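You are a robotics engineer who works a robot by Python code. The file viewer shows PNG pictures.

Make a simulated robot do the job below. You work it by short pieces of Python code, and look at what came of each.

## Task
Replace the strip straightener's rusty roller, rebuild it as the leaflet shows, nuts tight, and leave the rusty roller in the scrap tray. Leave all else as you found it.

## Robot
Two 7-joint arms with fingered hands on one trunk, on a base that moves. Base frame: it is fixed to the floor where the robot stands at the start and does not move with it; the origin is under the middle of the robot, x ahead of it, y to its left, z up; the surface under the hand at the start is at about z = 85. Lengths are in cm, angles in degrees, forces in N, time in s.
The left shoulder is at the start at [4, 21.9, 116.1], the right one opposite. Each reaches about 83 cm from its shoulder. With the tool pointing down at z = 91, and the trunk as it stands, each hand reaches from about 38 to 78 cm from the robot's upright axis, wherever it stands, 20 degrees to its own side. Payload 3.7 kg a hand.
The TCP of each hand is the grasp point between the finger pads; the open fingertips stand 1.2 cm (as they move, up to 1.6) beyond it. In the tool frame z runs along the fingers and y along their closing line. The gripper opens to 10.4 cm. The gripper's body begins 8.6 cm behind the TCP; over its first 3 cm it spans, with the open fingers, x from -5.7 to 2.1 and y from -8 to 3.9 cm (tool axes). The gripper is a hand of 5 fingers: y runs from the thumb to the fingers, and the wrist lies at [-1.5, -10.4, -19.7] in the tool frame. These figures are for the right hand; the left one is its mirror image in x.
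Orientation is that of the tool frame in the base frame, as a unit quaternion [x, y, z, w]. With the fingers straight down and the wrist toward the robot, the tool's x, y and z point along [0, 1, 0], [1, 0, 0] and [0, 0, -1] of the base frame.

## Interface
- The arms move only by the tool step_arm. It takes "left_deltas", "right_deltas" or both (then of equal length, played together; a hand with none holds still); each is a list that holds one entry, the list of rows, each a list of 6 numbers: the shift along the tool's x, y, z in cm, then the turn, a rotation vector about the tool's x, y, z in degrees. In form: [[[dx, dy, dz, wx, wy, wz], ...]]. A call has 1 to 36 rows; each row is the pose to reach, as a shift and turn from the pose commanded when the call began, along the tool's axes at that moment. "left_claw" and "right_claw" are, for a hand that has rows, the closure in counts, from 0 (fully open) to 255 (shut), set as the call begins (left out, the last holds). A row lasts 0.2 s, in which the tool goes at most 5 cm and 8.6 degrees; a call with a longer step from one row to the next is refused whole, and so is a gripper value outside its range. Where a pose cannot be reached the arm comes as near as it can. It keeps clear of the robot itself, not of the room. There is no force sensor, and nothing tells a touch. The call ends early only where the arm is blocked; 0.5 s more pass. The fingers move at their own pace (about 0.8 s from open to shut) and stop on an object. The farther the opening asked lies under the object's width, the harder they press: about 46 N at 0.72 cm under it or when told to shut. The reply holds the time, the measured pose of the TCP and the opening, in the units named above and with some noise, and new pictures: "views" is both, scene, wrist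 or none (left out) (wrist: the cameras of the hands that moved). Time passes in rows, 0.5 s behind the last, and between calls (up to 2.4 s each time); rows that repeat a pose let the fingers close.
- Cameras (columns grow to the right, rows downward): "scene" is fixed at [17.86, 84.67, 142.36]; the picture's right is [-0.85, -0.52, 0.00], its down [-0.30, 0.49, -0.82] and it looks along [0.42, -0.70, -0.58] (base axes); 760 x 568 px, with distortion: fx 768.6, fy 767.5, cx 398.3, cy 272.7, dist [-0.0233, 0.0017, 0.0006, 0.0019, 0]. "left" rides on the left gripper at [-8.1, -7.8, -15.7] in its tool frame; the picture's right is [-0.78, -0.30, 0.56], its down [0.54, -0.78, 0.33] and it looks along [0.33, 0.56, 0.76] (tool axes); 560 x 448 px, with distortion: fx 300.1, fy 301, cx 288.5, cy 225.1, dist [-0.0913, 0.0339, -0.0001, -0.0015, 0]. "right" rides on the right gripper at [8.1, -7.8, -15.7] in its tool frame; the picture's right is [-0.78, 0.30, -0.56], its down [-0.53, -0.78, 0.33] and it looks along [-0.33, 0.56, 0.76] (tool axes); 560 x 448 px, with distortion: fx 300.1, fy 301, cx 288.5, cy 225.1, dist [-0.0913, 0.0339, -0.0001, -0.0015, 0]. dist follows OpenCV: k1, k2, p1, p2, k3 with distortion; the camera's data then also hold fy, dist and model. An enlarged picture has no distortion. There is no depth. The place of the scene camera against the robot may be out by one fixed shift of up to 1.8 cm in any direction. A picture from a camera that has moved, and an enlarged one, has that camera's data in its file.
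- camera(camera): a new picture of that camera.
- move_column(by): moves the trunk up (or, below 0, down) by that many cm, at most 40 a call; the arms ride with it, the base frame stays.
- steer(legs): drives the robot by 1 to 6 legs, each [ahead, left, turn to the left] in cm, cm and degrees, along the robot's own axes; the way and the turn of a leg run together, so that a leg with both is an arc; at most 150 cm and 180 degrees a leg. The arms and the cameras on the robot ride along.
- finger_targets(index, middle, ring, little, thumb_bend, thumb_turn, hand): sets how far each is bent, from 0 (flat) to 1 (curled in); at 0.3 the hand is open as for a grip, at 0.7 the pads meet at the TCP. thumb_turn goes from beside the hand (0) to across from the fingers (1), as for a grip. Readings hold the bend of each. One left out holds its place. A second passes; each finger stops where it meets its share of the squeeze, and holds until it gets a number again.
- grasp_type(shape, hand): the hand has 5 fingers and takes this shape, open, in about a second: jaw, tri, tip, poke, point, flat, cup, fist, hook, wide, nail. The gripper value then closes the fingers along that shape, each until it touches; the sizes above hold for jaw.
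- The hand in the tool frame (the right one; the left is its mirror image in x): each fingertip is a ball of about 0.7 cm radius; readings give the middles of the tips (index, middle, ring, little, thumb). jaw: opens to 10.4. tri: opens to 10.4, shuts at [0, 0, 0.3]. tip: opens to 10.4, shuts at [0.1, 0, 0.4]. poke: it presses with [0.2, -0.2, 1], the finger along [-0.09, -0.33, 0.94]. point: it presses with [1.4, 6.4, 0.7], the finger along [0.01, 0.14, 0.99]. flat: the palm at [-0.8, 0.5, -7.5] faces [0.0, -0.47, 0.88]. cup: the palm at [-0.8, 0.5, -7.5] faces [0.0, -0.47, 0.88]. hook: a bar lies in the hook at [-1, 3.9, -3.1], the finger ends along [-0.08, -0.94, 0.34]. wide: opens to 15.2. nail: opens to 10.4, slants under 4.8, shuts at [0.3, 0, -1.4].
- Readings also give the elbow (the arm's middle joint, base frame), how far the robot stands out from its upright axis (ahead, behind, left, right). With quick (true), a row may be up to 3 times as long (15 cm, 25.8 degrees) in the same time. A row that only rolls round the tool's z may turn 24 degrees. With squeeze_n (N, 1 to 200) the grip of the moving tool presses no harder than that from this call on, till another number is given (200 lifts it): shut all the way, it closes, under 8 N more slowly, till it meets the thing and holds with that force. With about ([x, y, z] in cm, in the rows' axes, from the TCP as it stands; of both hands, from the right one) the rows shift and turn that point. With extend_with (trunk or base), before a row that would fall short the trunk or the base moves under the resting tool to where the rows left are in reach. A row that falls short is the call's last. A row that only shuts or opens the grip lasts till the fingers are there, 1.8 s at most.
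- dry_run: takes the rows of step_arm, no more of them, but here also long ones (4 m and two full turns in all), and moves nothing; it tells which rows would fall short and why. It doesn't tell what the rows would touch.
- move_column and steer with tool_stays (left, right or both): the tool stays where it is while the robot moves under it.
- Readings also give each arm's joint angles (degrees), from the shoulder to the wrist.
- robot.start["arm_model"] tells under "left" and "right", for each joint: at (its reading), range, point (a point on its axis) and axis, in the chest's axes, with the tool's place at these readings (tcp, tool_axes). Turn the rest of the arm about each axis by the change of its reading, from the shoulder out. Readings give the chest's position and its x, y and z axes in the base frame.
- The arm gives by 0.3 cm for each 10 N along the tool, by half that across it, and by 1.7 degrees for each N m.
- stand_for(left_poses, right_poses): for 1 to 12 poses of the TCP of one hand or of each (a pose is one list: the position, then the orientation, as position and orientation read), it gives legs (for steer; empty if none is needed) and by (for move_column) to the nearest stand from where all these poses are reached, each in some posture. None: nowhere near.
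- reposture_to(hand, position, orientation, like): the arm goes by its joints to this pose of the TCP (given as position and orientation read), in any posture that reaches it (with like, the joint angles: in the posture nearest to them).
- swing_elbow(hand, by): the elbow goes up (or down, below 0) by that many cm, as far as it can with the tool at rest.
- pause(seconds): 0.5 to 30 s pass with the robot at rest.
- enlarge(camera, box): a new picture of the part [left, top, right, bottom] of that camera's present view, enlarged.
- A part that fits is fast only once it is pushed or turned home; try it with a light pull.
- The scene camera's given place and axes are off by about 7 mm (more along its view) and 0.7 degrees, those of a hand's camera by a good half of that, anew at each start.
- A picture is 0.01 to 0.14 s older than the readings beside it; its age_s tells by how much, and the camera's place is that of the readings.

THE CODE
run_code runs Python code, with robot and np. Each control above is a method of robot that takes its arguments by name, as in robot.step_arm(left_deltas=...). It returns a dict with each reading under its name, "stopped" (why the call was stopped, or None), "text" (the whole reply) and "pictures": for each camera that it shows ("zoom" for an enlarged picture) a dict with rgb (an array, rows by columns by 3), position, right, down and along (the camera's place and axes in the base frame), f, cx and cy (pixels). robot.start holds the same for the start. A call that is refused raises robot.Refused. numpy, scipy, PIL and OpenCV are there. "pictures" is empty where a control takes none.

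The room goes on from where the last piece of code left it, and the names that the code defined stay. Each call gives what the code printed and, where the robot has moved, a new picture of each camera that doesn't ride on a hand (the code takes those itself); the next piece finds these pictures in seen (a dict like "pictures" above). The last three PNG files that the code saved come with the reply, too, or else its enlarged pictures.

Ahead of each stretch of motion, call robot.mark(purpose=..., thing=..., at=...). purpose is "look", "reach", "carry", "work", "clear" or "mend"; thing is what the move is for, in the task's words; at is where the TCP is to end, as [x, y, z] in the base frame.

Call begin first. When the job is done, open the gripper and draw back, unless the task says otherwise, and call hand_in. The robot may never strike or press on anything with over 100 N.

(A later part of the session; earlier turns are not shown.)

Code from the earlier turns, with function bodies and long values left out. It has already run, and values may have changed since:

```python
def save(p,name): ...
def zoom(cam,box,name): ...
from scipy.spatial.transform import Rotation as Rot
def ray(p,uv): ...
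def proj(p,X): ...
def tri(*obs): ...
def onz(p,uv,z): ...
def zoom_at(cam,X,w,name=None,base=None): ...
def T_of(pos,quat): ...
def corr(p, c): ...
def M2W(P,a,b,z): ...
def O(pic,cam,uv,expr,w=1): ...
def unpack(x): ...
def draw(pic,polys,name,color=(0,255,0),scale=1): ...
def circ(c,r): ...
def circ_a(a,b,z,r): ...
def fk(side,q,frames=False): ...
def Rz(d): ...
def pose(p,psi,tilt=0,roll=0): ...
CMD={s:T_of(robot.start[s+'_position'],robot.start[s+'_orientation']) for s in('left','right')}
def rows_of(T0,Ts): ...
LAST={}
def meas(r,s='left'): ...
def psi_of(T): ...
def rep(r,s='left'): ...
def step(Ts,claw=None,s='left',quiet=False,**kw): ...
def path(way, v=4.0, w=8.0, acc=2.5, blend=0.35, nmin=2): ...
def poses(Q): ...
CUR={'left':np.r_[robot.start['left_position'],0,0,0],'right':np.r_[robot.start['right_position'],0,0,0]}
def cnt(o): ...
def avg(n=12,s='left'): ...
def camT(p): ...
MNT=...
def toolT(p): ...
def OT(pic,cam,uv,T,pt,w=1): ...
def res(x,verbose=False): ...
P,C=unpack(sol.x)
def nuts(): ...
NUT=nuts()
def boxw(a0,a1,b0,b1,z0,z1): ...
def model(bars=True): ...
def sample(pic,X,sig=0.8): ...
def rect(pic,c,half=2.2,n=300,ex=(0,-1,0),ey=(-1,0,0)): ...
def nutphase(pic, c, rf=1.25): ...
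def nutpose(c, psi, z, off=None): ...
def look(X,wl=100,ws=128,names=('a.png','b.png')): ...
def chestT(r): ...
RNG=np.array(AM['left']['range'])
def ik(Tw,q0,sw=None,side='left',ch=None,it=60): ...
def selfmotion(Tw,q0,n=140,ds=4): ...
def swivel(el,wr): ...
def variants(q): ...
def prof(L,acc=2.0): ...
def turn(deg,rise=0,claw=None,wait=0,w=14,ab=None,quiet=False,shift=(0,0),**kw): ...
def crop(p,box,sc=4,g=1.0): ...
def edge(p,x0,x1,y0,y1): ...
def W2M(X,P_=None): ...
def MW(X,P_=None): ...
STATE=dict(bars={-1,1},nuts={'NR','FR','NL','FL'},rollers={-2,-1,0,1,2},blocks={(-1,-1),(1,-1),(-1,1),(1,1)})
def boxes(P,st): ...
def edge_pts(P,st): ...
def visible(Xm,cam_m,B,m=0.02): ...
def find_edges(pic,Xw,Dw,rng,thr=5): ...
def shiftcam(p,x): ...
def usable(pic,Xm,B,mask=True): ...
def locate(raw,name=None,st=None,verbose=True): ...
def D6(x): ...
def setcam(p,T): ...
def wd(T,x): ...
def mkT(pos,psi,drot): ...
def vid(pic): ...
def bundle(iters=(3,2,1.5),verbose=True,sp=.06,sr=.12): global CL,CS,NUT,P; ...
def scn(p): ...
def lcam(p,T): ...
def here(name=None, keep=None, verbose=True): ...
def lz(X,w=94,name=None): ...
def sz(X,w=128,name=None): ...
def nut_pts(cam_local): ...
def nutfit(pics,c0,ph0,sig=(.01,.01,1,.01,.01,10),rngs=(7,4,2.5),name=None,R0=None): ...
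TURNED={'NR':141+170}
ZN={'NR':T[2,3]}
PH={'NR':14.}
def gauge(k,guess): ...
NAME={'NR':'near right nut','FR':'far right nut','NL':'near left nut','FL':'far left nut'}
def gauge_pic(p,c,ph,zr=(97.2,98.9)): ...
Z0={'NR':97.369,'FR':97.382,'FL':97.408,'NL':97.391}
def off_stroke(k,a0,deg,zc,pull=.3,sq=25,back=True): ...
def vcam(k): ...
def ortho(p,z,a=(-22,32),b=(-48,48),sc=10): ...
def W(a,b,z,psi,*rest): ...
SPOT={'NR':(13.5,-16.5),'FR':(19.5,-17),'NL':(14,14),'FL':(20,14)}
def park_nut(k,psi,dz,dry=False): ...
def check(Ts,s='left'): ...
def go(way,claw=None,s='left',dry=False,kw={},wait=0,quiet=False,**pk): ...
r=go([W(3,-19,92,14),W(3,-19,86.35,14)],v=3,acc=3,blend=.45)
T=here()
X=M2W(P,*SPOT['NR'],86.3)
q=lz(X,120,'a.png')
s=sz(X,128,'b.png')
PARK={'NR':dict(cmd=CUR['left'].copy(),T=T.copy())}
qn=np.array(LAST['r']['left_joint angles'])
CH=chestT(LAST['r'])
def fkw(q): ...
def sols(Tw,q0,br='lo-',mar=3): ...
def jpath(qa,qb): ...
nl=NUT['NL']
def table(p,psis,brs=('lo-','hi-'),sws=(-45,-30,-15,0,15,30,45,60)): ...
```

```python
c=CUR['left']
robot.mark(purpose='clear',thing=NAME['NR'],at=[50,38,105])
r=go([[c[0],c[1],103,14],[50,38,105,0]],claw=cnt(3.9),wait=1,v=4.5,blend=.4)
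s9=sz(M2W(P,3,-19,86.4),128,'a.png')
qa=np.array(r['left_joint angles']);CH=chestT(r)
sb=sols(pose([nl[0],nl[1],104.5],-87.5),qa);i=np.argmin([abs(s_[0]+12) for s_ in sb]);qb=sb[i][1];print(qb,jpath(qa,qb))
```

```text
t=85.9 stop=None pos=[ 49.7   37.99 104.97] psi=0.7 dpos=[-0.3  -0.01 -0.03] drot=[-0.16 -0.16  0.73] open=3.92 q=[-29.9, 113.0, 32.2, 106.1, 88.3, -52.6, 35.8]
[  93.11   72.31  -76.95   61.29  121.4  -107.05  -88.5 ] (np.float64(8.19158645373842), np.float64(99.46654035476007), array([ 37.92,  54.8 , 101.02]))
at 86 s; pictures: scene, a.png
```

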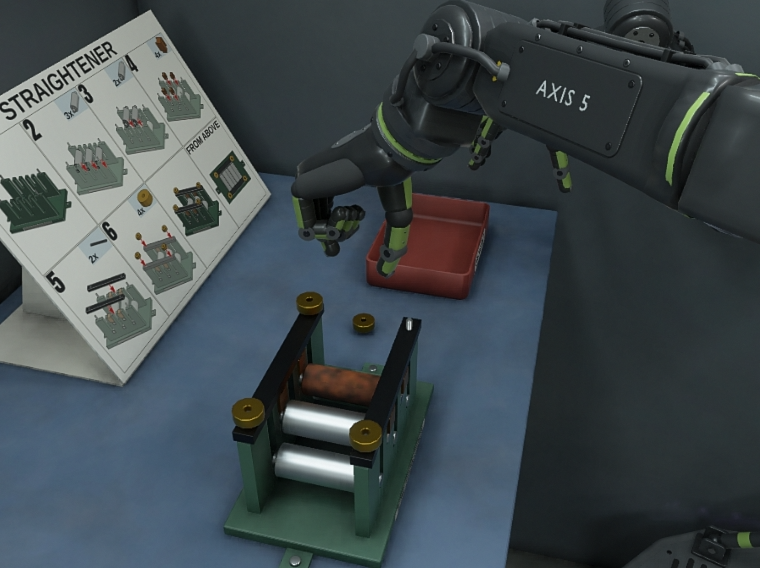

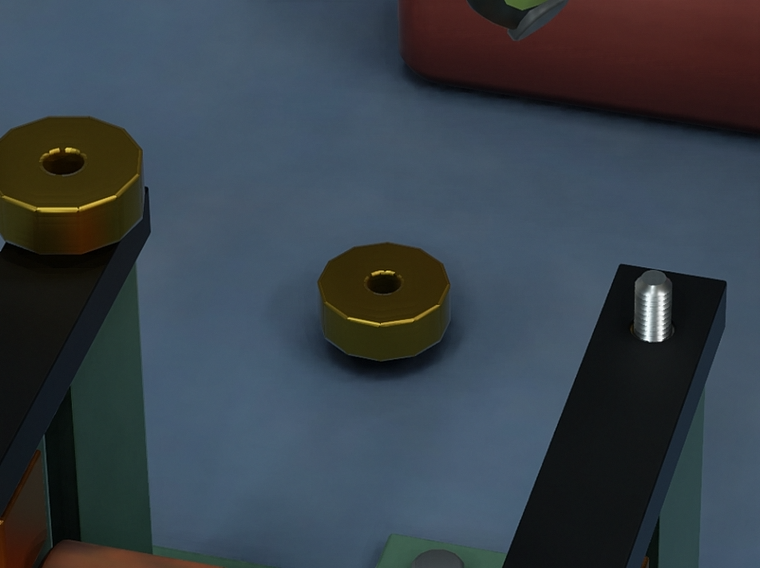

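```python
tp=[nl[0],nl[1],104.5];Tt=pose(tp,-45)
sb=sols(Tt,qa);i=np.argmin([abs(s_[0]+25) for s_ in sb]);qb=sb[i][1];dv,zm,mid=jpath(qa,qb);print(qb,dv,zm,mid)
assert zm>103 and dv<10
robot.mark(purpose='reach',thing=NAME['NL'],at=[nl[0],nl[1],97.4])
r=robot.reposture_to(hand='left',position=[float(v) for v in tp],orientation=[float(v) for v in Rot.from_matrix(Tt[:3,:3]).as_quat()],like=[float(v) for v in qb])
LAST['r']=r;CMD['left']=Tt.copy();CUR['left']=np.r_[tp,-45,0,0];rep(r);print(r['text'])
T=here('a.png',keep='6')
print(robot.dry_run(left_deltas=[[[0,0,0,0,0,0]]])['text']);print((Tt[:3,:3]@np.array(r['left_fingertips']).T).T+Tt[:3,3])
```

```text
[ 33.15  77.34  -4.45  84.03 102.46 -91.54 -43.24] 3.401124368285616 104.50027640906835 [ 42.93  50.46 106.72]
t=88.5 stop=None pos=[ 41.92  48.83 104.46] psi=-44.7 dpos=[ 0.06  0.05 -0.04] drot=[0.02 0.26 0.28] open=3.92 q=[31.9, 77.0, -2.8, 85.0, 102.0, -91.8, -42.3]
time_s: 88.5
left_position: [41.92, 48.83, 104.46]
left_orientation: [0.923, 0.385, -0.002, -0.001]
left_opening: 3.92
left_shape: tip
left_bend: [0.54, 0.93, 0.95, 0.96, 0.56, 1.0]
left_fingertips: [[0.05, 2.82, 0.35], [0.82, -0.34, -4.68], [2.51, -0.64, -5.47], [3.58, -0.77, -6.22], [-0.04, -2.73, 0.26]]
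left_joint angles: [31.9, 77.0, -2.8, 85.0, 102.0, -91.8, -42.3]
left_elbow: [9.26, 52.91, 111.03]
right_position: [49.03, 3.78, 97.91]
right_orientation: [0.707, 0.708, -0.001, 0.0]
right_opening: 10.37
right_shape: jaw
right_bend: [0.3, 0.3, 0.3, 0.3, 0.3, 0.97]
right_fingertips: [[0.51, 5.79, 0.28], [-1.1, 5.9, 0.46], [-2.77, 5.88, -0.06], [-4.35, 5.76, -1.89], [-0.01, -5.98, 0.22]]
right_joint angles: [43.2, -16.0, -32.7, 100.9, -10.9, -114.6, 30.3]
right_elbow: [26.25, -12.03, 95.6]
trunk travel left (down, up): [-39.8, 7.4]
robot x, y, heading: [-0.24, 0.3, -0.3]
stands out: [56.7, 34.4, 62.3, 28.2]
chest position: [0.22, 0.33, 116.22]
chest axes: [[1.0, -0.0001, -0.0017], [0.0001, 1.0, -0.0028], [0.0017, 0.0028, 1.0]]
here [ 41.95  48.8  104.38] psi -44.7 vs reading [ 0.03 -0.03 -0.08  0.03 -0.1  -0.01] vs cmd [ 0.09  0.01 -0.12] n 194 med 0.18
every row is in reach
left fingertips at the last pose, as now bent (base frame): [[43.8, 46.9, 104.1], [42.2, 49.7, 109.2], [43.1, 51.0, 110.0], [43.8, 51.9, 110.7], [39.9, 50.8, 104.2]]
[[ 43.89  46.82 104.15]
 [ 42.2   49.6  109.18]
 [ 43.18  51.01 109.97]
 [ 43.85  51.86 110.72]
 [ 39.9   50.69 104.24]]
at 88 s; pictures: scene, a.png
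```

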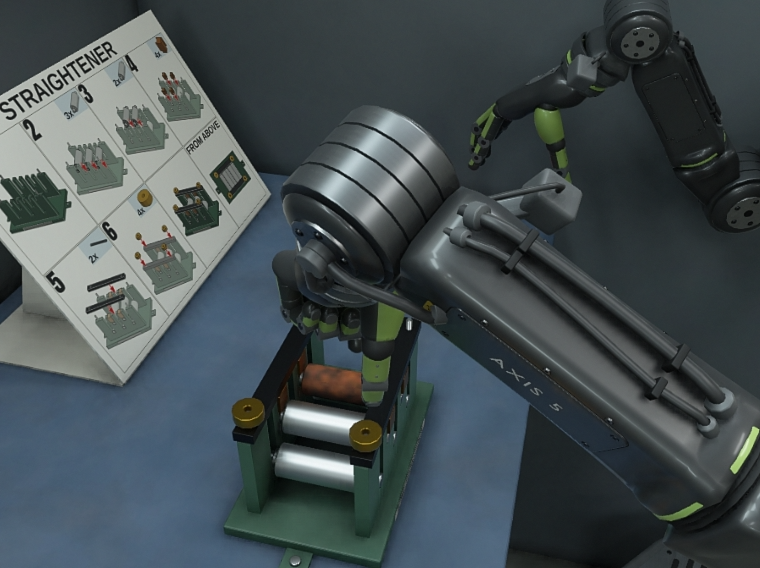

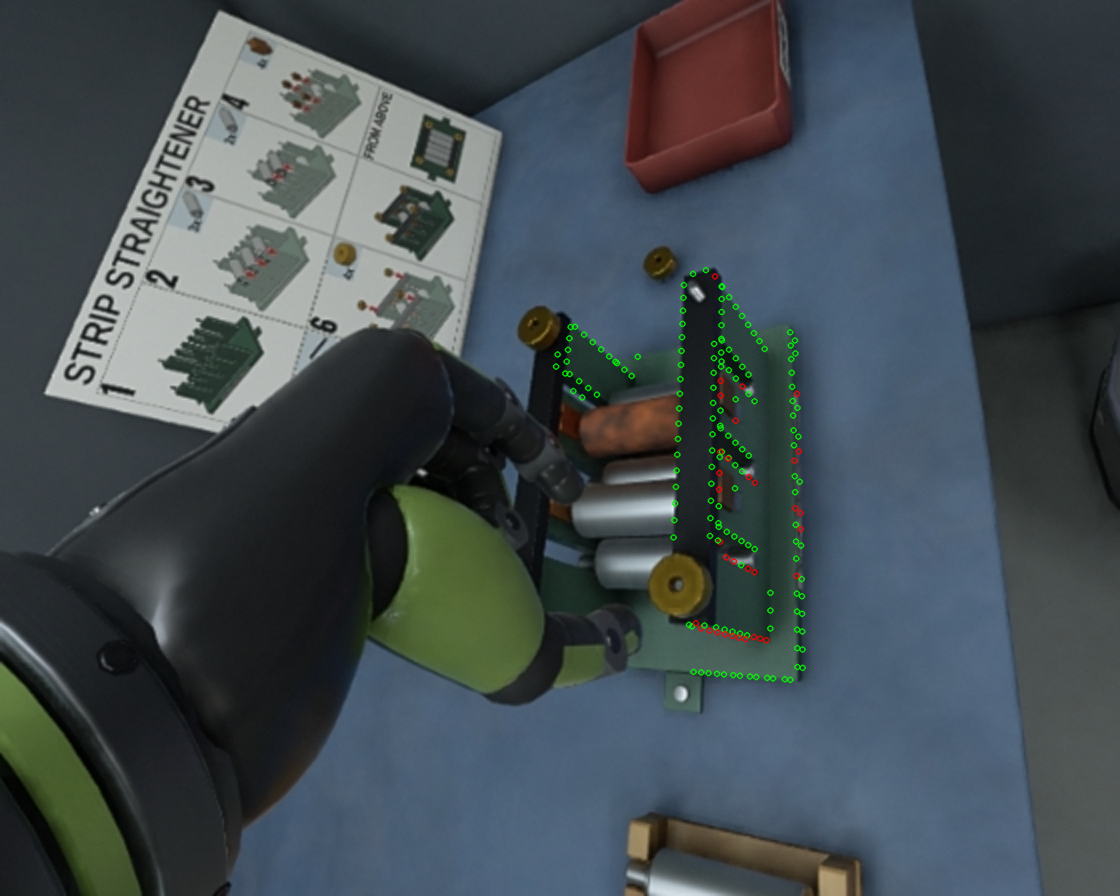

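```python
zoom('left',[20,0,260,220],'a.png')
OFF=np.array([0.05,0.0,-0.08])
def stroke_range(k,a0,a1s,z=97.4):
    c=NUT[k]
    for a1 in a1s:
        Ts=[pose([c[0],c[1],z],a) for a in np.r_[np.linspace(a0,a1,17),np.linspace(a1,a0,9)[1:]]]
        Ts=poses(path([CUR['left'],[c[0],c[1],z+2,a0]],v=8,w=20))[-10:]+Ts
        print(k,a0,a1,check(Ts)[1][:150])
stroke_range('NL',-87.5,(62.5,77.5,92.5,107.5))
g=[*(np.r_[nl[:2],97.38]-OFF),-87.5]
r=go([[g[0],g[1],99.8,-87.5],g],v=2.5)
T=here();q=lz(nl,110);draw(q,[circ(nl,1.3),circ(nl,.33)],'b.png');print(np.linalg.inv(T)@np.r_[nl,1])
```

```text
NL -87.5 62.5 every row is in reach
NL -87.5 77.5 every row is in reach
NL -87.5 92.5 every row is in reach
NL -87.5 107.5 every row is in reach
t=90.7 stop=None pos=[41.84 48.83 97.53] psi=-87.7 dpos=[0.03 0.05 0.07] drot=[-0.23  0.11 -0.21] open=3.92 q=[55.3, 67.9, -32.3, 64.6, 106.1, -109.4, -88.2]
numpy/_core/fromnumeric.py:3860: RuntimeWarning: Mean of empty slice.
  return _methods._mean(a, axis=axis, dtype=dtype,
numpy/_core/_methods.py:144: RuntimeWarning: invalid value encountered in scalar divide
  ret = ret.dtype.type(ret / rcount)
here [41.84 48.83 97.53] psi -87.7 vs reading [0. 0. 0. 0. 0. 0.] vs cmd [0.03 0.05 0.07] n 0 med nan
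[0.02 0.05 0.12 1.  ]
at 91 s; pictures: scene, a.png, b.png
```

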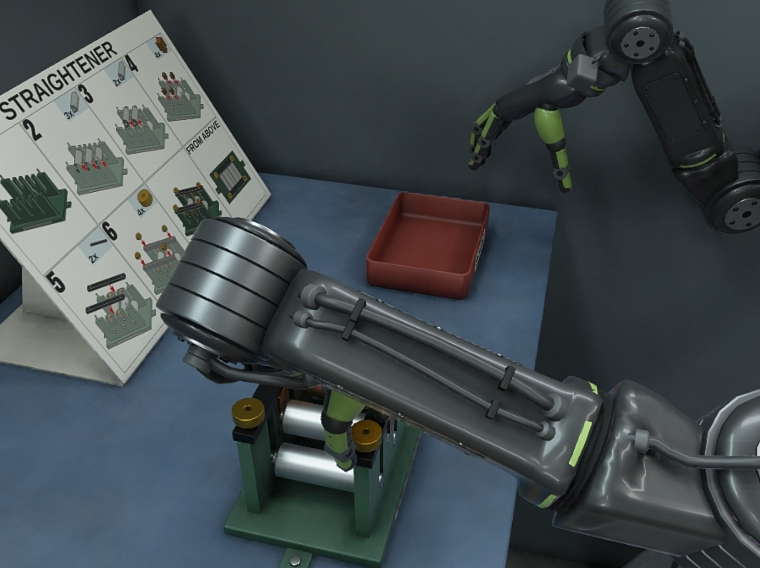

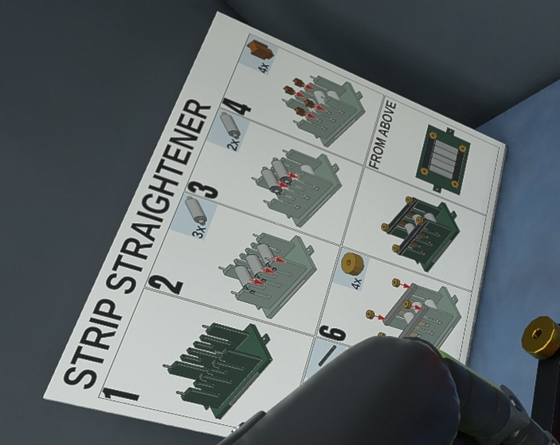

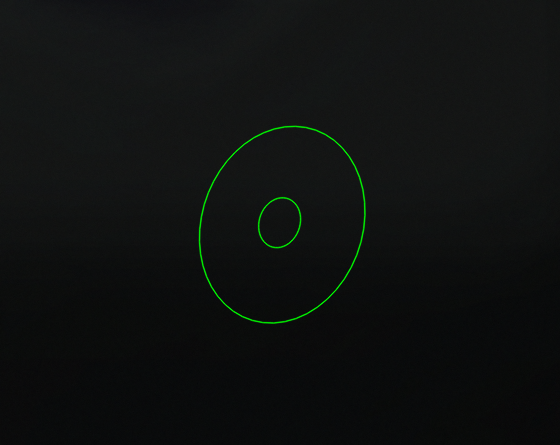

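```python
def camgap(q):
    T,pts,axs=fk('left',q,True);c=(T@MNT)[:3,3];a,b=pts[4]-axs[4]*8*np.sign(axs[4]@(pts[5]-pts[4])),pts[5];t=np.clip((c-a)@(b-a)/((b-a)@(b-a)),0,1);return np.linalg.norm(c-a-t*(b-a))
print(camgap(LAST['r']['left_joint angles']),camgap([31.9,77.0,-2.8,85.0,102.0,-91.8,-42.3]),camgap([-61.9,121.2,48.5,77.7,145.6,-76.3,-93.5]))
k='NL';TURNED[k]=0;PH[k]=2.6;ZN[k]=Z0[k]
robot.mark(purpose='work',thing=NAME[k],at=[*nl[:2],97.45])
r=turn(185,-0.03,claw=255,wait=1,w=13,squeeze_n=35);print(r['left_fingertips'])
T=here();q=lz(nl,110);ph=nutphase(q,nl+[0,0,.05])[0];draw(q,[circ(nl,1.3),circ(nl,.33)],'a.png');print(ph,np.linalg.inv(T)@np.r_[nl,1])
s=sz(nl,128,'b.png');print(gauge_pic(s,nl,ph),Z0[k])
```

```text
1.3076757994386126 8.26719188668558 6.965395634189924
t=95.7 stop=None pos=[41.74 48.67 97.48] psi=97.5 dpos=[-0.07 -0.11  0.05] drot=[ 0.14 -0.45 -0.05] open=1.82 q=[84.0, 72.5, -80.8, 104.4, 57.6, -115.3, 121.1]
[[0.0, 1.74, 0.34], [0.82, -0.16, -5.91], [2.55, -0.4, -6.6], [3.72, -0.56, -7.05], [-0.17, -1.54, 0.22]]
here [41.81 48.59 97.37] psi 97.5 vs reading [ 0.07 -0.08 -0.11 -0.02  0.01  0.01] vs cmd [-0.01 -0.19 -0.06] n 80 med 0.25
9.0 [-0.08  0.18 -0.04  1.  ]
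(97.44295582494274, 2.856180223224304) 97.391
at 96 s; pictures: scene, a.png, b.png
```

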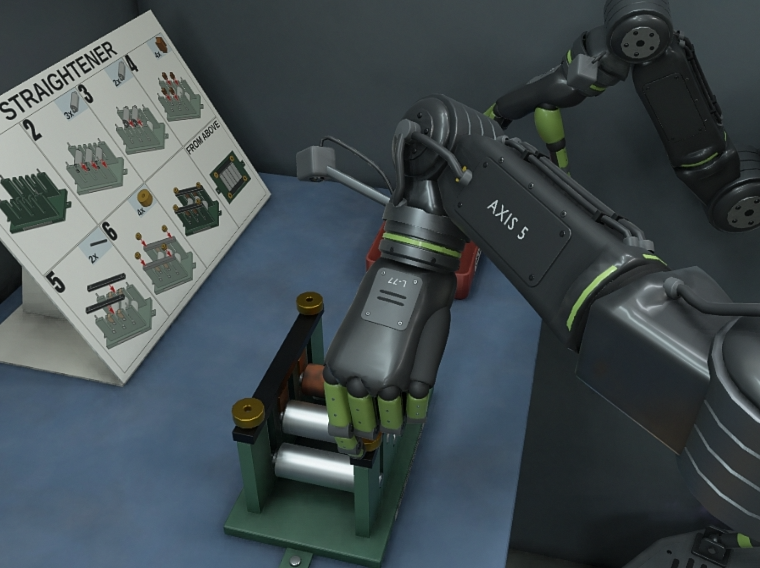

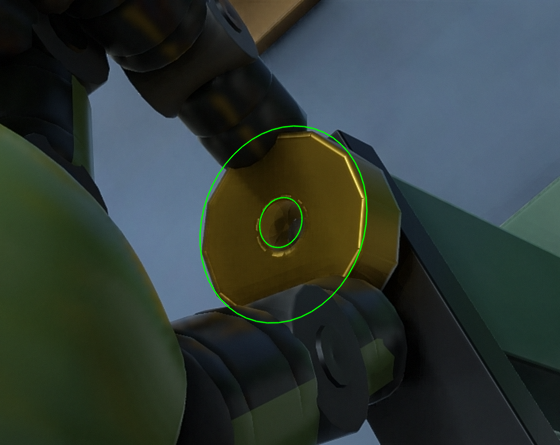

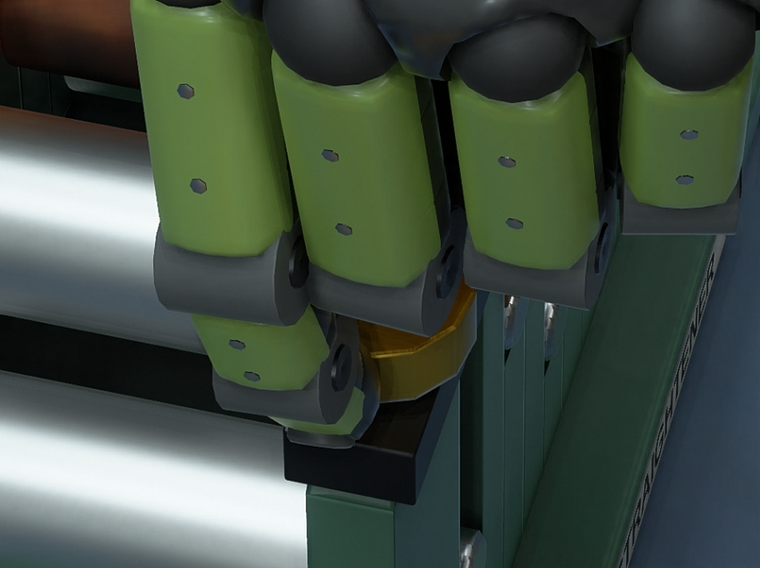

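```python
TURNED['NL']=186;PH['NL']=9;ZN['NL']=97.443
def off_stroke(k,a0,a1,sq=22,dz=0.03):
    deg=a1-a0;c=CUR['left'];zc=Z0[k]+TURNED[k]/3600+dz
    robot.mark(purpose='reach',thing=NAME[k],at=[*c[:2],zc])
    r=turn(a0-c[3],zc-c[2],claw=cnt(3.9),wait=1,w=22,quiet=True);gap=camgap(r['left_joint angles']);q0=r['left_joint angles']
    if r['stopped'] or 'out of reach' in r['text']: raise RuntimeError('stop')
    pull=.3 if TURNED[k]+deg>1420 else 0
    robot.mark(purpose='work',thing=NAME[k],at=[*c[:2],zc+pull])
    r=turn(deg,deg/3600+pull,claw=255,wait=1,w=18,squeeze_n=sq,quiet=True)
    if r['stopped'] or 'out of reach' in r['text']: raise RuntimeError('stop')
    TURNED[k]+=deg;PH[k]=(PH[k]+deg)%30;LAST['g']=sz(NUT[k],128);ex=Z0[k]+TURNED[k]/3600;z,ql=gauge_pic(LAST['g'],NUT[k],PH[k],(ex-.2,ex+.7));ZN[k]=z
    ft=r['left_fingertips'];dp=np.array(r['left_position'])-CMD['left'][:3,3]
    print(f"t={r['time_s']} {k} turned {TURNED[k]} z {z:.3f} vs expected {z-ex:+.3f} q {ql:.1f} gap {gap:.1f} open {r['left_opening']} tips x {ft[0][0]},{ft[4][0]} dpos {dp} q {r['left_joint angles']}")
    if not 1.2<r['left_opening']<2.3: raise RuntimeError('grip')
    return z-ex
for i in range(9):
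    d=off_stroke('NL',-51,99)
    if abs(d)>.06: break
save(LAST['g'],'b.png')
T=here();q=lz(nl,110,'a.png')
```

```text
t=102.9 NL turned 336 z 97.483 vs expected -0.002 q 2.9 gap 8.5 open 2.09 tips x 0.02,0.1 dpos [0.01 0.06 0.04] q [85.1, 72.0, -82.0, 103.4, 58.5, -115.8, 122.2]
t=109.8 NL turned 486 z 97.521 vs expected -0.005 q 3.0 gap 8.5 open 2.17 tips x -0.31,-0.28 dpos [-0.37  0.13  0.  ] q [85.8, 72.2, -83.0, 103.5, 58.7, -115.7, 122.5]
t=116.6 NL turned 636 z 97.570 vs expected +0.002 q 3.0 gap 8.5 open 2.04 tips x 0.01,-0.05 dpos [-0.03 -0.02 -0.1 ] q [87.8, 71.9, -84.8, 103.2, 59.2, -115.8, 122.4]
t=123.5 NL turned 786 z 97.610 vs expected +0.001 q 2.9 gap 8.5 open 1.78 tips x 0.01,-0.08 dpos [ 0.08  0.14 -0.03] q [88.8, 71.9, -85.9, 103.2, 59.4, -115.5, 122.7]
t=130.7 NL turned 936 z 97.648 vs expected -0.003 q 3.0 gap 8.5 open 1.68 tips x -0.15,-0.11 dpos [0.03 0.09 0.03] q [88.7, 72.2, -85.6, 103.5, 59.3, -115.6, 122.6]
t=137.7 NL turned 1086 z 97.687 vs expected -0.006 q 3.0 gap 8.4 open 1.68 tips x -0.03,-0.01 dpos [-0.04  0.1  -0.04] q [89.7, 71.7, -86.0, 102.9, 60.0, -116.1, 122.1]
t=144.7 NL turned 1236 z 97.730 vs expected -0.004 q 2.9 gap 8.5 open 2.15 tips x 0.0,0.02 dpos [-0.04  0.09  0.01] q [90.5, 72.0, -87.3, 103.3, 60.0, -115.7, 122.6]
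t=152.0 NL turned 1386 z 97.767 vs expected -0.009 q 2.7 gap 8.5 open 2.1 tips x 0.04,0.09 dpos [-0.    0.04 -0.03] q [90.2, 71.8, -87.3, 103.2, 60.0, -115.6, 122.9]
t=159.1 NL turned 1536 z 98.128 vs expected +0.310 q 2.9 gap 8.5 open 1.8 tips x 0.07,-0.09 dpos [ 0.04  0.12 -0.05] q [89.5, 72.0, -86.0, 103.2, 59.9, -115.7, 122.6]
here [41.82 48.82 98.03] psi 99.4 vs reading [-0.03 -0.08 -0.07 -0.02  0.01 -0.02] vs cmd [ 0.01  0.03 -0.12] n 83 med 0.26
at 159 s; pictures: scene, b.png, a.png
```

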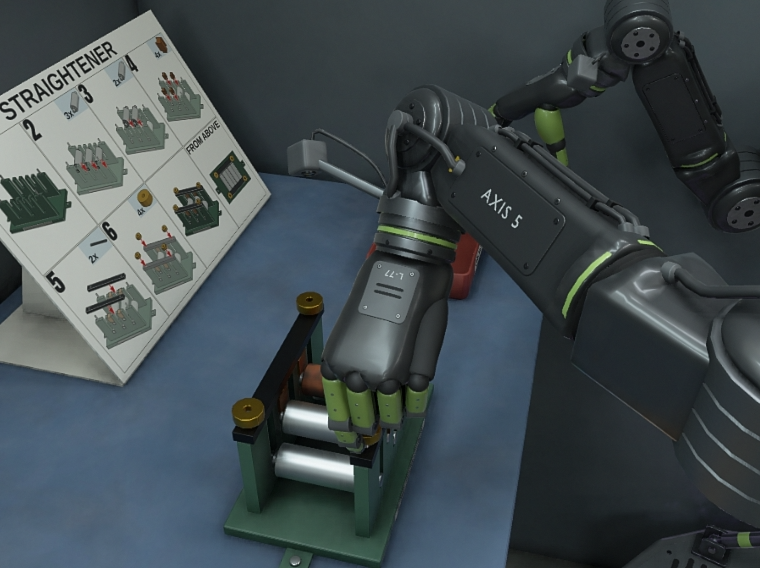

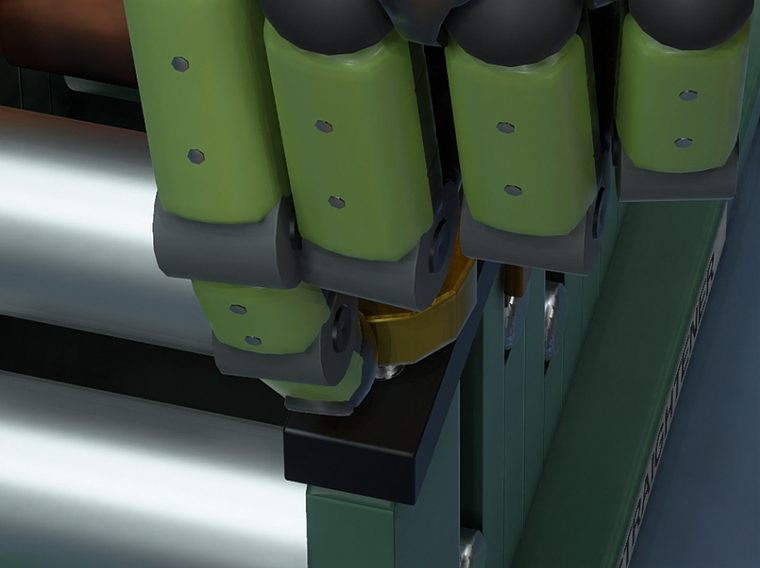

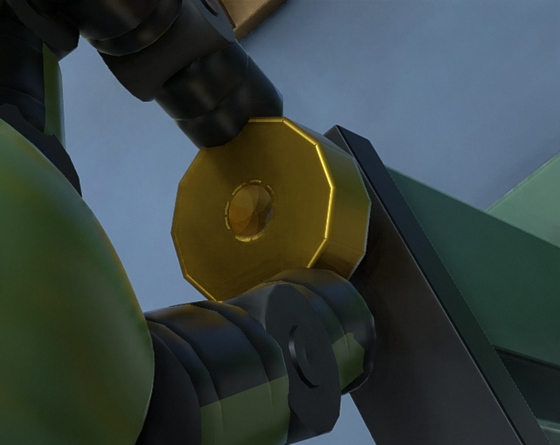

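```python
OFF=np.array([0.0,0.03,-0.06])
SPOT['NL']=(13,14);SPOT['FL']=(19.5,14.5)
def park_nut(k,psi,dz=1.32):
    c=CUR['left'];a,b=SPOT[k];zt=P['zt']+dz
    way=[[c[0],c[1],101.5,c[3]-8],W(a,b,101.5,psi+12),W(a,b,zt+1.5,psi),W(a,b,zt,psi)]
    robot.mark(purpose='carry',thing=NAME[k],at=list(M2W(P,a,b,zt)))
    r=go(way,v=3.5,acc=3,blend=.45);STATE['nuts'].discard(k)
    T=here();X=M2W(P,a,b,86.4);q=lz(X,110);s=sz(X,128);PARK[k]=dict(cmd=CUR['left'].copy(),T=T.copy())
    Tn,ql=nutfit([q,s],T[:3,3]+[0,0,.08],psi,sig=(.3,.3,.3,3,3,5),rngs=(12,7,4,2.5),name='a.png');print('nut',Tn[:3,3],'axis',Tn[:3,2],ql)
    return r
r=park_nut('NL',9)
```

```text
t=162.8 stop=None pos=[56.86 60.26 86.4 ] psi=8.9 dpos=[-0.1  -0.1  -0.03] drot=[-0.17  0.15 -0.08] open=1.74 q=[73.3, 63.7, -82.1, 46.8, 96.8, -43.2, -12.1]
here [56.86 60.26 86.4 ] psi 8.9 vs reading [0. 0. 0. 0. 0. 0.] vs cmd [-0.1  -0.1  -0.03] n 0 med 0.00
nut [56.82 60.21 86.37] axis [-0.03 -0.06  1.  ] 0.5833333333333334
at 163 s; pictures: scene, a.png
```

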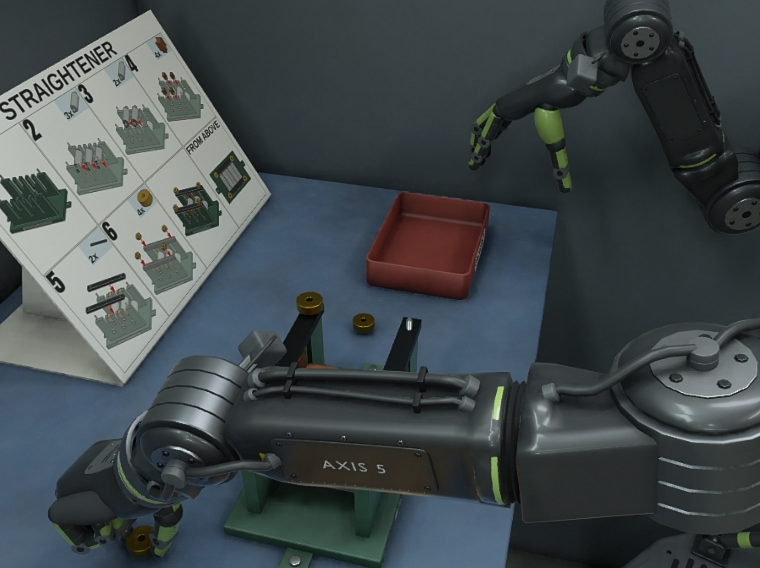

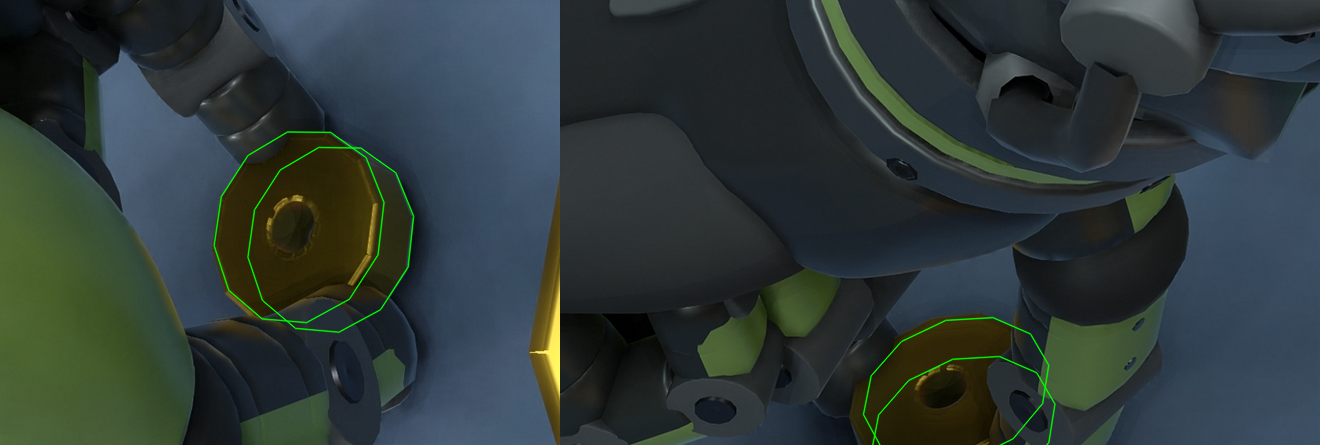

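```python
def to_nut(k,psi,z,frm):
    c=CUR['left'];g=[*(np.r_[NUT[k][:2],z]-OFF),psi]
    robot.mark(purpose='reach',thing=NAME[k],at=[*NUT[k][:2],z])
    r=go([[c[0],c[1],102,c[3]-5],[g[0],g[1],102,psi+5],g],claw=cnt(3.9),wait=1,v=4,acc=3,blend=.45)
    T=here();q=lz(NUT[k],110);draw(q,[circ(NUT[k],1.3),circ(NUT[k],.33)],'a.png');print('nut in tool',(np.linalg.inv(T)@np.r_[NUT[k],1])[:3],'gap',camgap(r['left_joint angles']))
    return r
r=to_nut('FL',-57.5,97.38,'NL')
def stroke_range(k,a0,a1s):
    c=CUR['left']
    for a1 in a1s:
        Ts=[pose(c[:3],a) for a in np.r_[np.linspace(a0,a1,13),np.linspace(a1,a0,11)[1:],np.linspace(a0,a1,13)[1:]]]
        print(k,a0,a1,check(Ts)[1][:150])
stroke_range('FL',-57.5,(92.5,107.5,122.5,130))
s=sz(M2W(P,13,14,86.4),128,'b.png')
```

```text
t=167.2 stop=None pos=[51.24 51.77 97.38] psi=-57.7 dpos=[ 0.03  0.05 -0.06] drot=[-0.17  0.19 -0.23] open=4.01 q=[82.3, 63.2, -71.1, 44.6, 114.9, -87.4, -76.4]
here [51.28 51.74 97.35] psi -57.6 vs reading [ 0.04 -0.03 -0.03  0.08  0.08  0.11] vs cmd [ 0.07  0.02 -0.09] n 147 med 0.29
nut in tool [-0.05 -0.05 -0.05] gap 5.549561844826302
FL -57.5 92.5 every row is in reach
FL -57.5 107.5 every row is in reach
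FL -57.5 122.5 left hand would fall short: row 13, 14, 35 (row 13: the arm is stretched; short by 0.2 cm and 159.0 degrees; another posture of the arm reaches the la
FL -57.5 130 left hand would fall short: row 13, 14, 35 (row 13: the arm is stretched; short by 0.2 cm and 152.0 degrees; another posture of the arm reaches the la
at 167 s; pictures: scene, a.png, b.png
```

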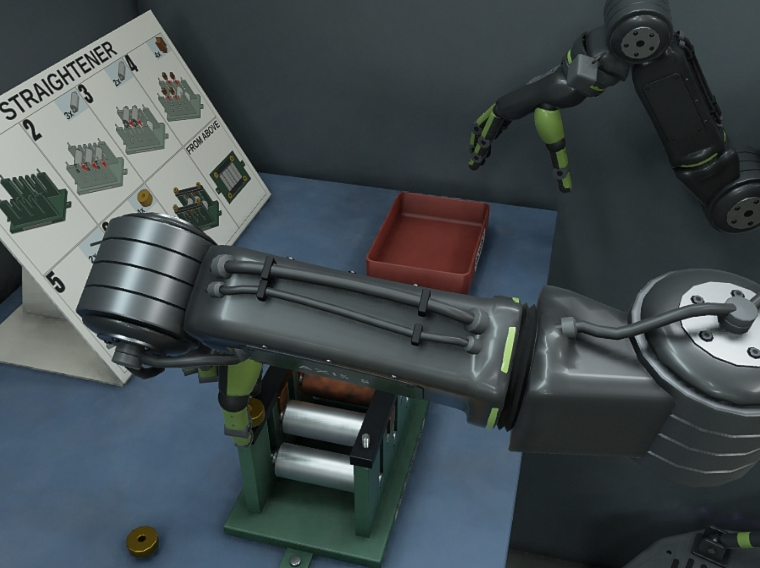

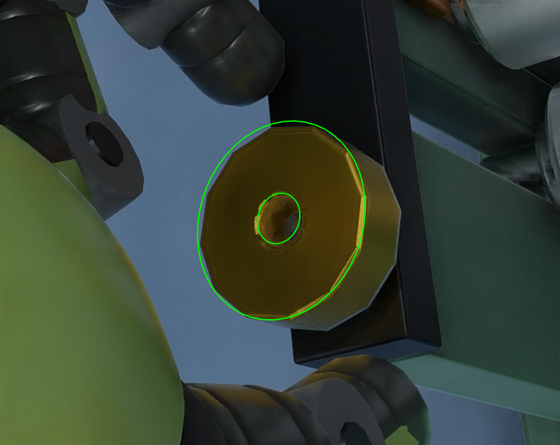

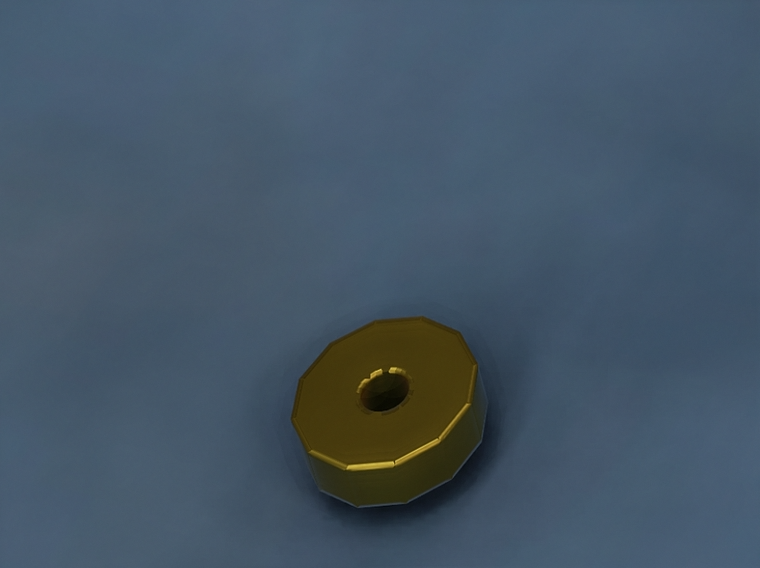

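```python
def first_stroke(k,deg):
    TURNED[k]=0;PH[k]=2.6;ZN[k]=Z0[k];c=NUT[k]
    robot.mark(purpose='work',thing=NAME[k],at=[*c[:2],97.45])
    r=turn(deg,deg/3600,claw=255,wait=1,w=14,squeeze_n=35);print(r['left_fingertips'][0],r['left_fingertips'][4])
    T=here();q=lz(c,110);ph=nutphase(q,c+[0,0,.05])[0];draw(q,[circ(c,1.3),circ(c,.33)],'a.png')
    s=sz(c,128,'b.png');z,ql=gauge_pic(s,c,ph);print('phase',ph,'expected',(2.6+deg)%30,'rise',z-Z0[k],ql)
    TURNED[k]=deg;PH[k]=(2.6+deg)%30;ZN[k]=z
    return abs(z-Z0[k]-deg/3600)<.025 and not r['stopped']
ok=first_stroke('FL',160)
if ok:
    for i in range(9):
        d=off_stroke('FL',-47.5,102.5)
        if abs(d)>.06: break
    save(LAST['g'],'b.png');T=here();q=lz(NUT['FL'],110,'a.png')
```

```text
t=171.1 stop=None pos=[51.11 51.72 97.49] psi=102.2 dpos=[-0.1  -0.    0.01] drot=[ 0.34  0.04 -0.33] open=1.75 q=[86.9, 56.4, -82.3, 73.2, 52.1, -110.5, 111.0]
[-0.01, 1.74, 0.47] [0.03, -1.55, 0.22]
here [51.24 51.67 97.44] psi 102.2 vs reading [ 0.13 -0.05 -0.05 -0.08  0.05 -0.02] vs cmd [ 0.03 -0.05 -0.05] n 141 med 0.27
phase 10.0 expected 12.599999999999994 rise 0.025472493879050262 2.4898446885985956
t=178.1 FL turned 310.0 z 97.475 vs expected -0.019 q 2.3 gap 7.5 open 1.7 tips x -0.01,0.01 dpos [-0.1   0.15 -0.07] q [87.6, 56.7, -83.4, 73.4, 52.9, -110.1, 111.8]
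t=184.8 FL turned 460.0 z 97.518 vs expected -0.018 q 2.3 gap 7.6 open 1.49 tips x -0.04,0.0 dpos [-0.09  0.18 -0.12] q [88.7, 56.9, -85.2, 73.4, 53.8, -109.4, 111.9]
t=191.5 FL turned 610.0 z 97.559 vs expected -0.018 q 2.5 gap 7.6 open 1.79 tips x -0.09,-0.26 dpos [-0.12  0.15 -0.01] q [89.2, 56.8, -86.0, 73.4, 54.3, -109.5, 112.0]
t=198.3 FL turned 760.0 z 97.600 vs expected -0.019 q 2.3 gap 7.6 open 1.75 tips x -0.05,0.03 dpos [ 0.07  0.16 -0.01] q [88.9, 56.6, -85.7, 73.2, 54.1, -109.5, 112.1]
t=205.0 FL turned 910.0 z 97.643 vs expected -0.018 q 2.3 gap 7.6 open 1.72 tips x -0.15,-0.13 dpos [-0.2   0.03 -0.  ] q [89.7, 56.8, -86.6, 73.3, 54.7, -109.3, 112.4]
t=212.1 FL turned 1060.0 z 97.683 vs expected -0.019 q 2.3 gap 7.6 open 1.92 tips x -0.08,0.07 dpos [-0.05  0.17  0.01] q [90.7, 56.9, -88.2, 73.5, 55.5, -108.8, 112.8]
t=218.9 FL turned 1210.0 z 97.726 vs expected -0.018 q 2.5 gap 7.6 open 1.74 tips x 0.08,-0.03 dpos [ 0.1   0.16 -0.12] q [91.2, 56.8, -88.8, 73.3, 55.9, -108.7, 112.8]
t=225.9 FL turned 1360.0 z 97.767 vs expected -0.019 q 2.5 gap 7.6 open 1.45 tips x -0.12,-0.06 dpos [-0.05  0.07 -0.1 ] q [90.8, 57.1, -88.6, 73.8, 55.6, -108.5, 113.1]
t=232.6 FL turned 1510.0 z 98.194 vs expected +0.366 q 1.2 gap 7.6 open 1.85 tips x -0.18,0.12 dpos [ 0.01  0.02 -0.08] q [94.2, 56.5, -92.5, 72.9, 58.2, -108.2, 113.0]
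here [51.23 51.68 98.05] psi 102.8 vs reading [ 0.01 -0.06 -0.03 -0.08  0.05 -0.09] vs cmd [ 0.02 -0.04 -0.11] n 140 med 0.24
at 233 s; pictures: scene, b.png, a.png
```

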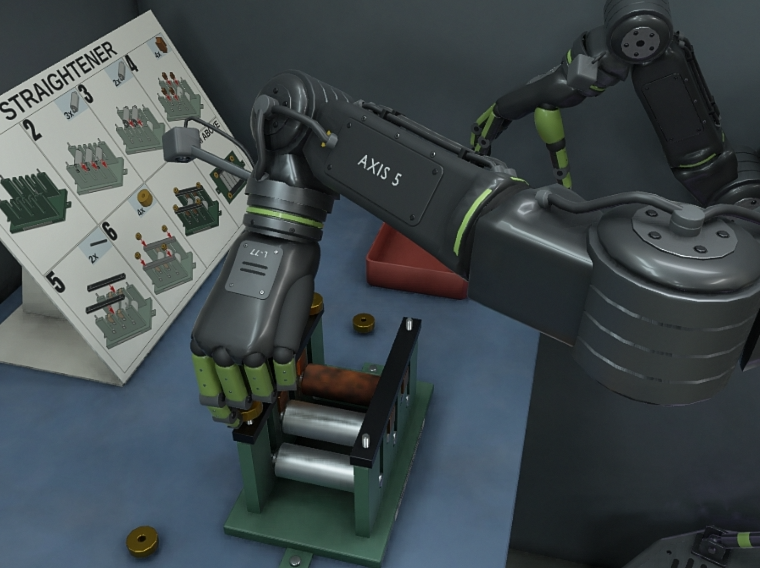

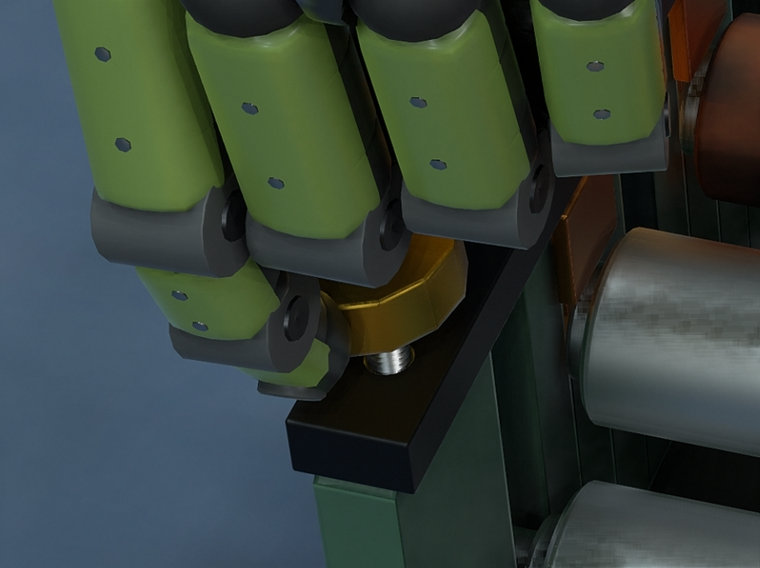

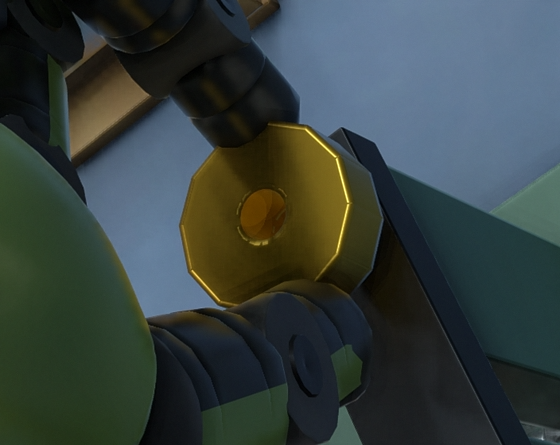

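```python
SPOT['FL']=(7.5,17.5);SPOT['FR']=(12.5,-18)
def park_nut(k,psi,dz=1.32):
    c=CUR['left'];a,b=SPOT[k];zt=P['zt']+dz
    way=[[c[0],c[1],101,c[3]-10],W(a,b,101,psi+8),W(a,b,zt+1.5,psi),W(a,b,zt,psi)]
    robot.mark(purpose='carry',thing=NAME[k],at=list(M2W(P,a,b,zt)))
    r=go(way,v=3.5,acc=3,blend=.45);STATE['nuts'].discard(k)
    T=here();X=M2W(P,a,b,86.4);q=lz(X,160,'a.png');PARK[k]=dict(cmd=CUR['left'].copy(),T=T.copy())
    return r
r=park_nut('FL',9)
```

```text
t=236.4 stop=None pos=[50.78 62.01 86.36] psi=9.1 dpos=[ 0.12 -0.02 -0.07] drot=[-0.1   0.24  0.08] open=1.88 q=[76.8, 76.2, -92.8, 61.5, 100.6, -38.1, -9.6]
here [50.83 62.07 86.28] psi 9.2 vs reading [ 0.05  0.06 -0.08  0.13  0.03  0.09] vs cmd [ 0.17  0.04 -0.15] n 59 med 0.30
at 236 s; pictures: scene, a.png
```

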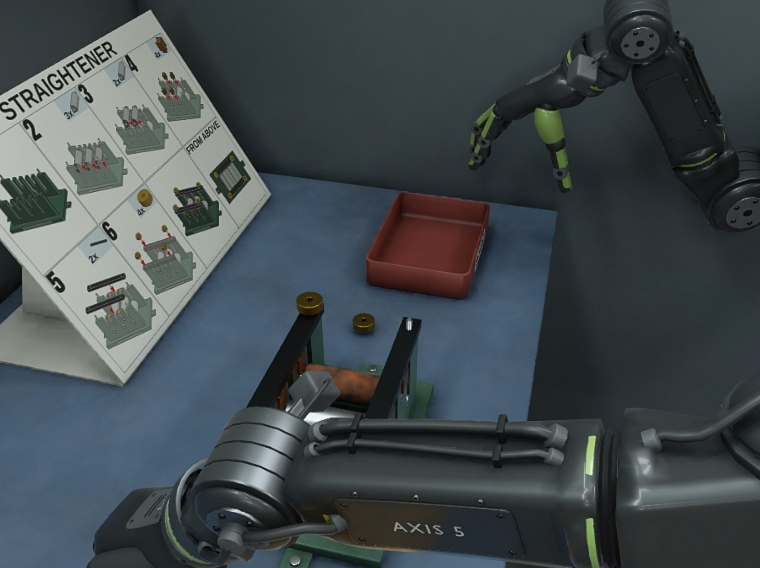

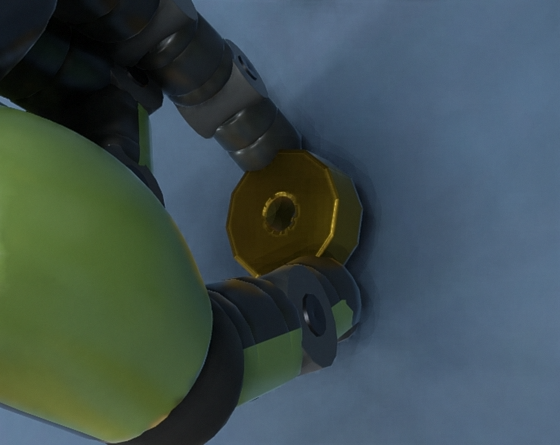

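```python
r=to_nut('FR',-57.5,97.38,'FL')
stroke_range('FR',-57.5,(92.5,102.5,122.5))
```

```text
t=240.6 stop=None pos=[55.69 37.45 97.46] psi=-57.5 dpos=[-0.06  0.04  0.02] drot=[-0.03  0.11  0.02] open=4.04 q=[87.4, 59.5, -82.9, 66.3, 116.3, -71.1, -54.8]
here [55.7  37.43 97.4 ] psi -57.5 vs reading [ 0.01 -0.02 -0.06 -0.07  0.07 -0.01] vs cmd [-0.05  0.01 -0.04] n 72 med 0.34
nut in tool [ 0.05  0.01 -0.01] gap 8.863584563773433
FR -57.5 92.5 every row is in reach
FR -57.5 102.5 every row is in reach
FR -57.5 122.5 left hand would fall short: row 13, 14, 35 (row 13: the arm is stretched; short by 0.1 cm and 132.0 degrees; another posture of the arm reaches the la
at 241 s; pictures: scene, a.png
```

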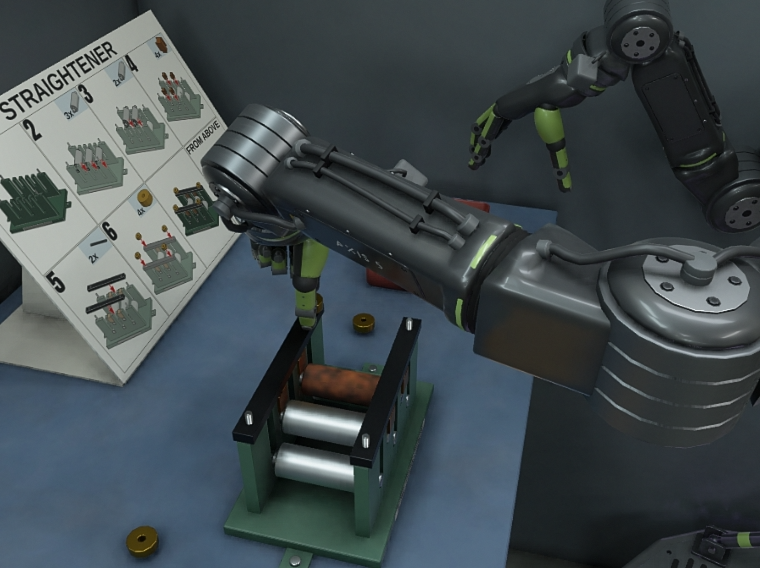

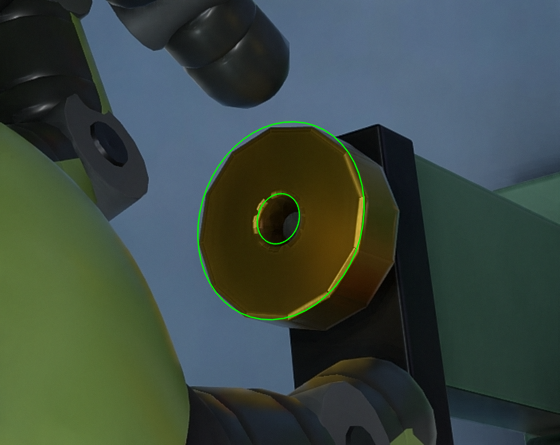

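```python
qq=np.array(LAST['r']['left_joint angles'])
for a in(-67.5,-72.5,-77.5):
    qq,e=ik(pose(CUR['left'][:3],a),qq);print(a,camgap(qq).round(1),qq.round())
ok=first_stroke('FR',160)
if ok:
    for i in range(9):
        d=off_stroke('FR',-47.5,102.5)
        if abs(d)>.06: break
    save(LAST['g'],'b.png');T=here();q=lz(NUT['FR'],110,'a.png')
```

```text
-67.5 7.3 [ 87.  55. -82.  58. 119. -79. -68.]
-72.5 6.4 [ 87.  53. -82.  54. 120. -82. -73.]
-77.5 5.6 [ 87.  51. -82.  49. 121. -86. -79.]
t=245.0 stop=None pos=[55.84 37.34 97.59] psi=102.2 dpos=[ 0.09 -0.07  0.11] drot=[ 0.15 -0.33 -0.33] open=1.79 q=[96.7, 38.1, -99.7, 69.6, 68.4, -111.1, 128.5]
[-0.02, 1.68, 0.37] [0.04, -1.6, 0.32]
here [55.78 37.37 97.48] psi 102.2 vs reading [-0.06  0.03 -0.11 -0.06  0.04  0.03] vs cmd [ 0.03 -0.04 -0.01] n 125 med 0.31
phase 9.0 expected 12.599999999999994 rise 0.024956828650502416 1.5093008696491221
t=251.9 FR turned 310.0 z 97.448 vs expected -0.020 q 1.8 gap 10.0 open 1.8 tips x -0.18,-0.1 dpos [-0.06  0.01 -0.11] q [100.1, 37.5, -106.1, 69.6, 72.9, -108.5, 129.9]
t=258.8 FR turned 460.0 z 97.489 vs expected -0.021 q 1.9 gap 10.1 open 1.85 tips x -0.26,-0.11 dpos [-0.07  0.06 -0.13] q [100.9, 37.3, -107.7, 69.5, 73.9, -107.7, 129.9]
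t=265.6 FR turned 610.0 z 97.532 vs expected -0.019 q 1.6 gap 10.1 open 1.74 tips x -0.14,0.02 dpos [ 0.1   0.1  -0.18] q [102.0, 36.9, -109.6, 69.3, 75.4, -107.1, 130.3]
t=272.7 FR turned 760.0 z 97.581 vs expected -0.012 q 1.0 gap 10.1 open 1.91 tips x -0.02,-0.05 dpos [-0.19  0.21 -0.05] q [103.6, 36.6, -112.4, 69.6, 77.3, -105.7, 130.4]
t=279.5 FR turned 910.0 z 97.612 vs expected -0.023 q 1.2 gap 10.1 open 1.7 tips x -0.03,0.05 dpos [-0.05  0.12 -0.04] q [105.1, 36.0, -115.0, 69.2, 79.3, -104.6, 130.6]
t=286.6 FR turned 1060.0 z 97.659 vs expected -0.017 q 1.5 gap 10.1 open 1.94 tips x -0.23,0.01 dpos [-0.16  0.12 -0.04] q [105.0, 36.2, -115.0, 69.6, 79.1, -104.2, 130.6]
t=293.6 FR turned 1210.0 z 97.705 vs expected -0.013 q 1.6 gap 10.1 open 1.65 tips x 0.0,-0.11 dpos [-0.    0.34  0.06] q [106.2, 35.6, -117.6, 69.3, 80.8, -103.1, 130.7]
t=300.6 FR turned 1360.0 z 97.755 vs expected -0.005 q 1.1 gap 10.1 open 1.73 tips x 0.07,0.0 dpos [-0.06  0.11 -0.05] q [105.9, 35.8, -116.2, 69.2, 80.3, -104.0, 130.4]
t=307.7 FR turned 1510.0 z 98.123 vs expected +0.321 q 1.0 gap 10.1 open 1.7 tips x -0.01,-0.12 dpos [-0.01  0.19 -0.11] q [106.1, 35.7, -116.2, 69.1, 80.4, -104.3, 130.4]
here [55.72 37.5  98.  ] psi 102.6 vs reading [-0.02 -0.1  -0.02 -0.08  0.01 -0.02] vs cmd [-0.03  0.09 -0.13] n 129 med 0.30
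at 308 s; pictures: scene, b.png, a.png
```

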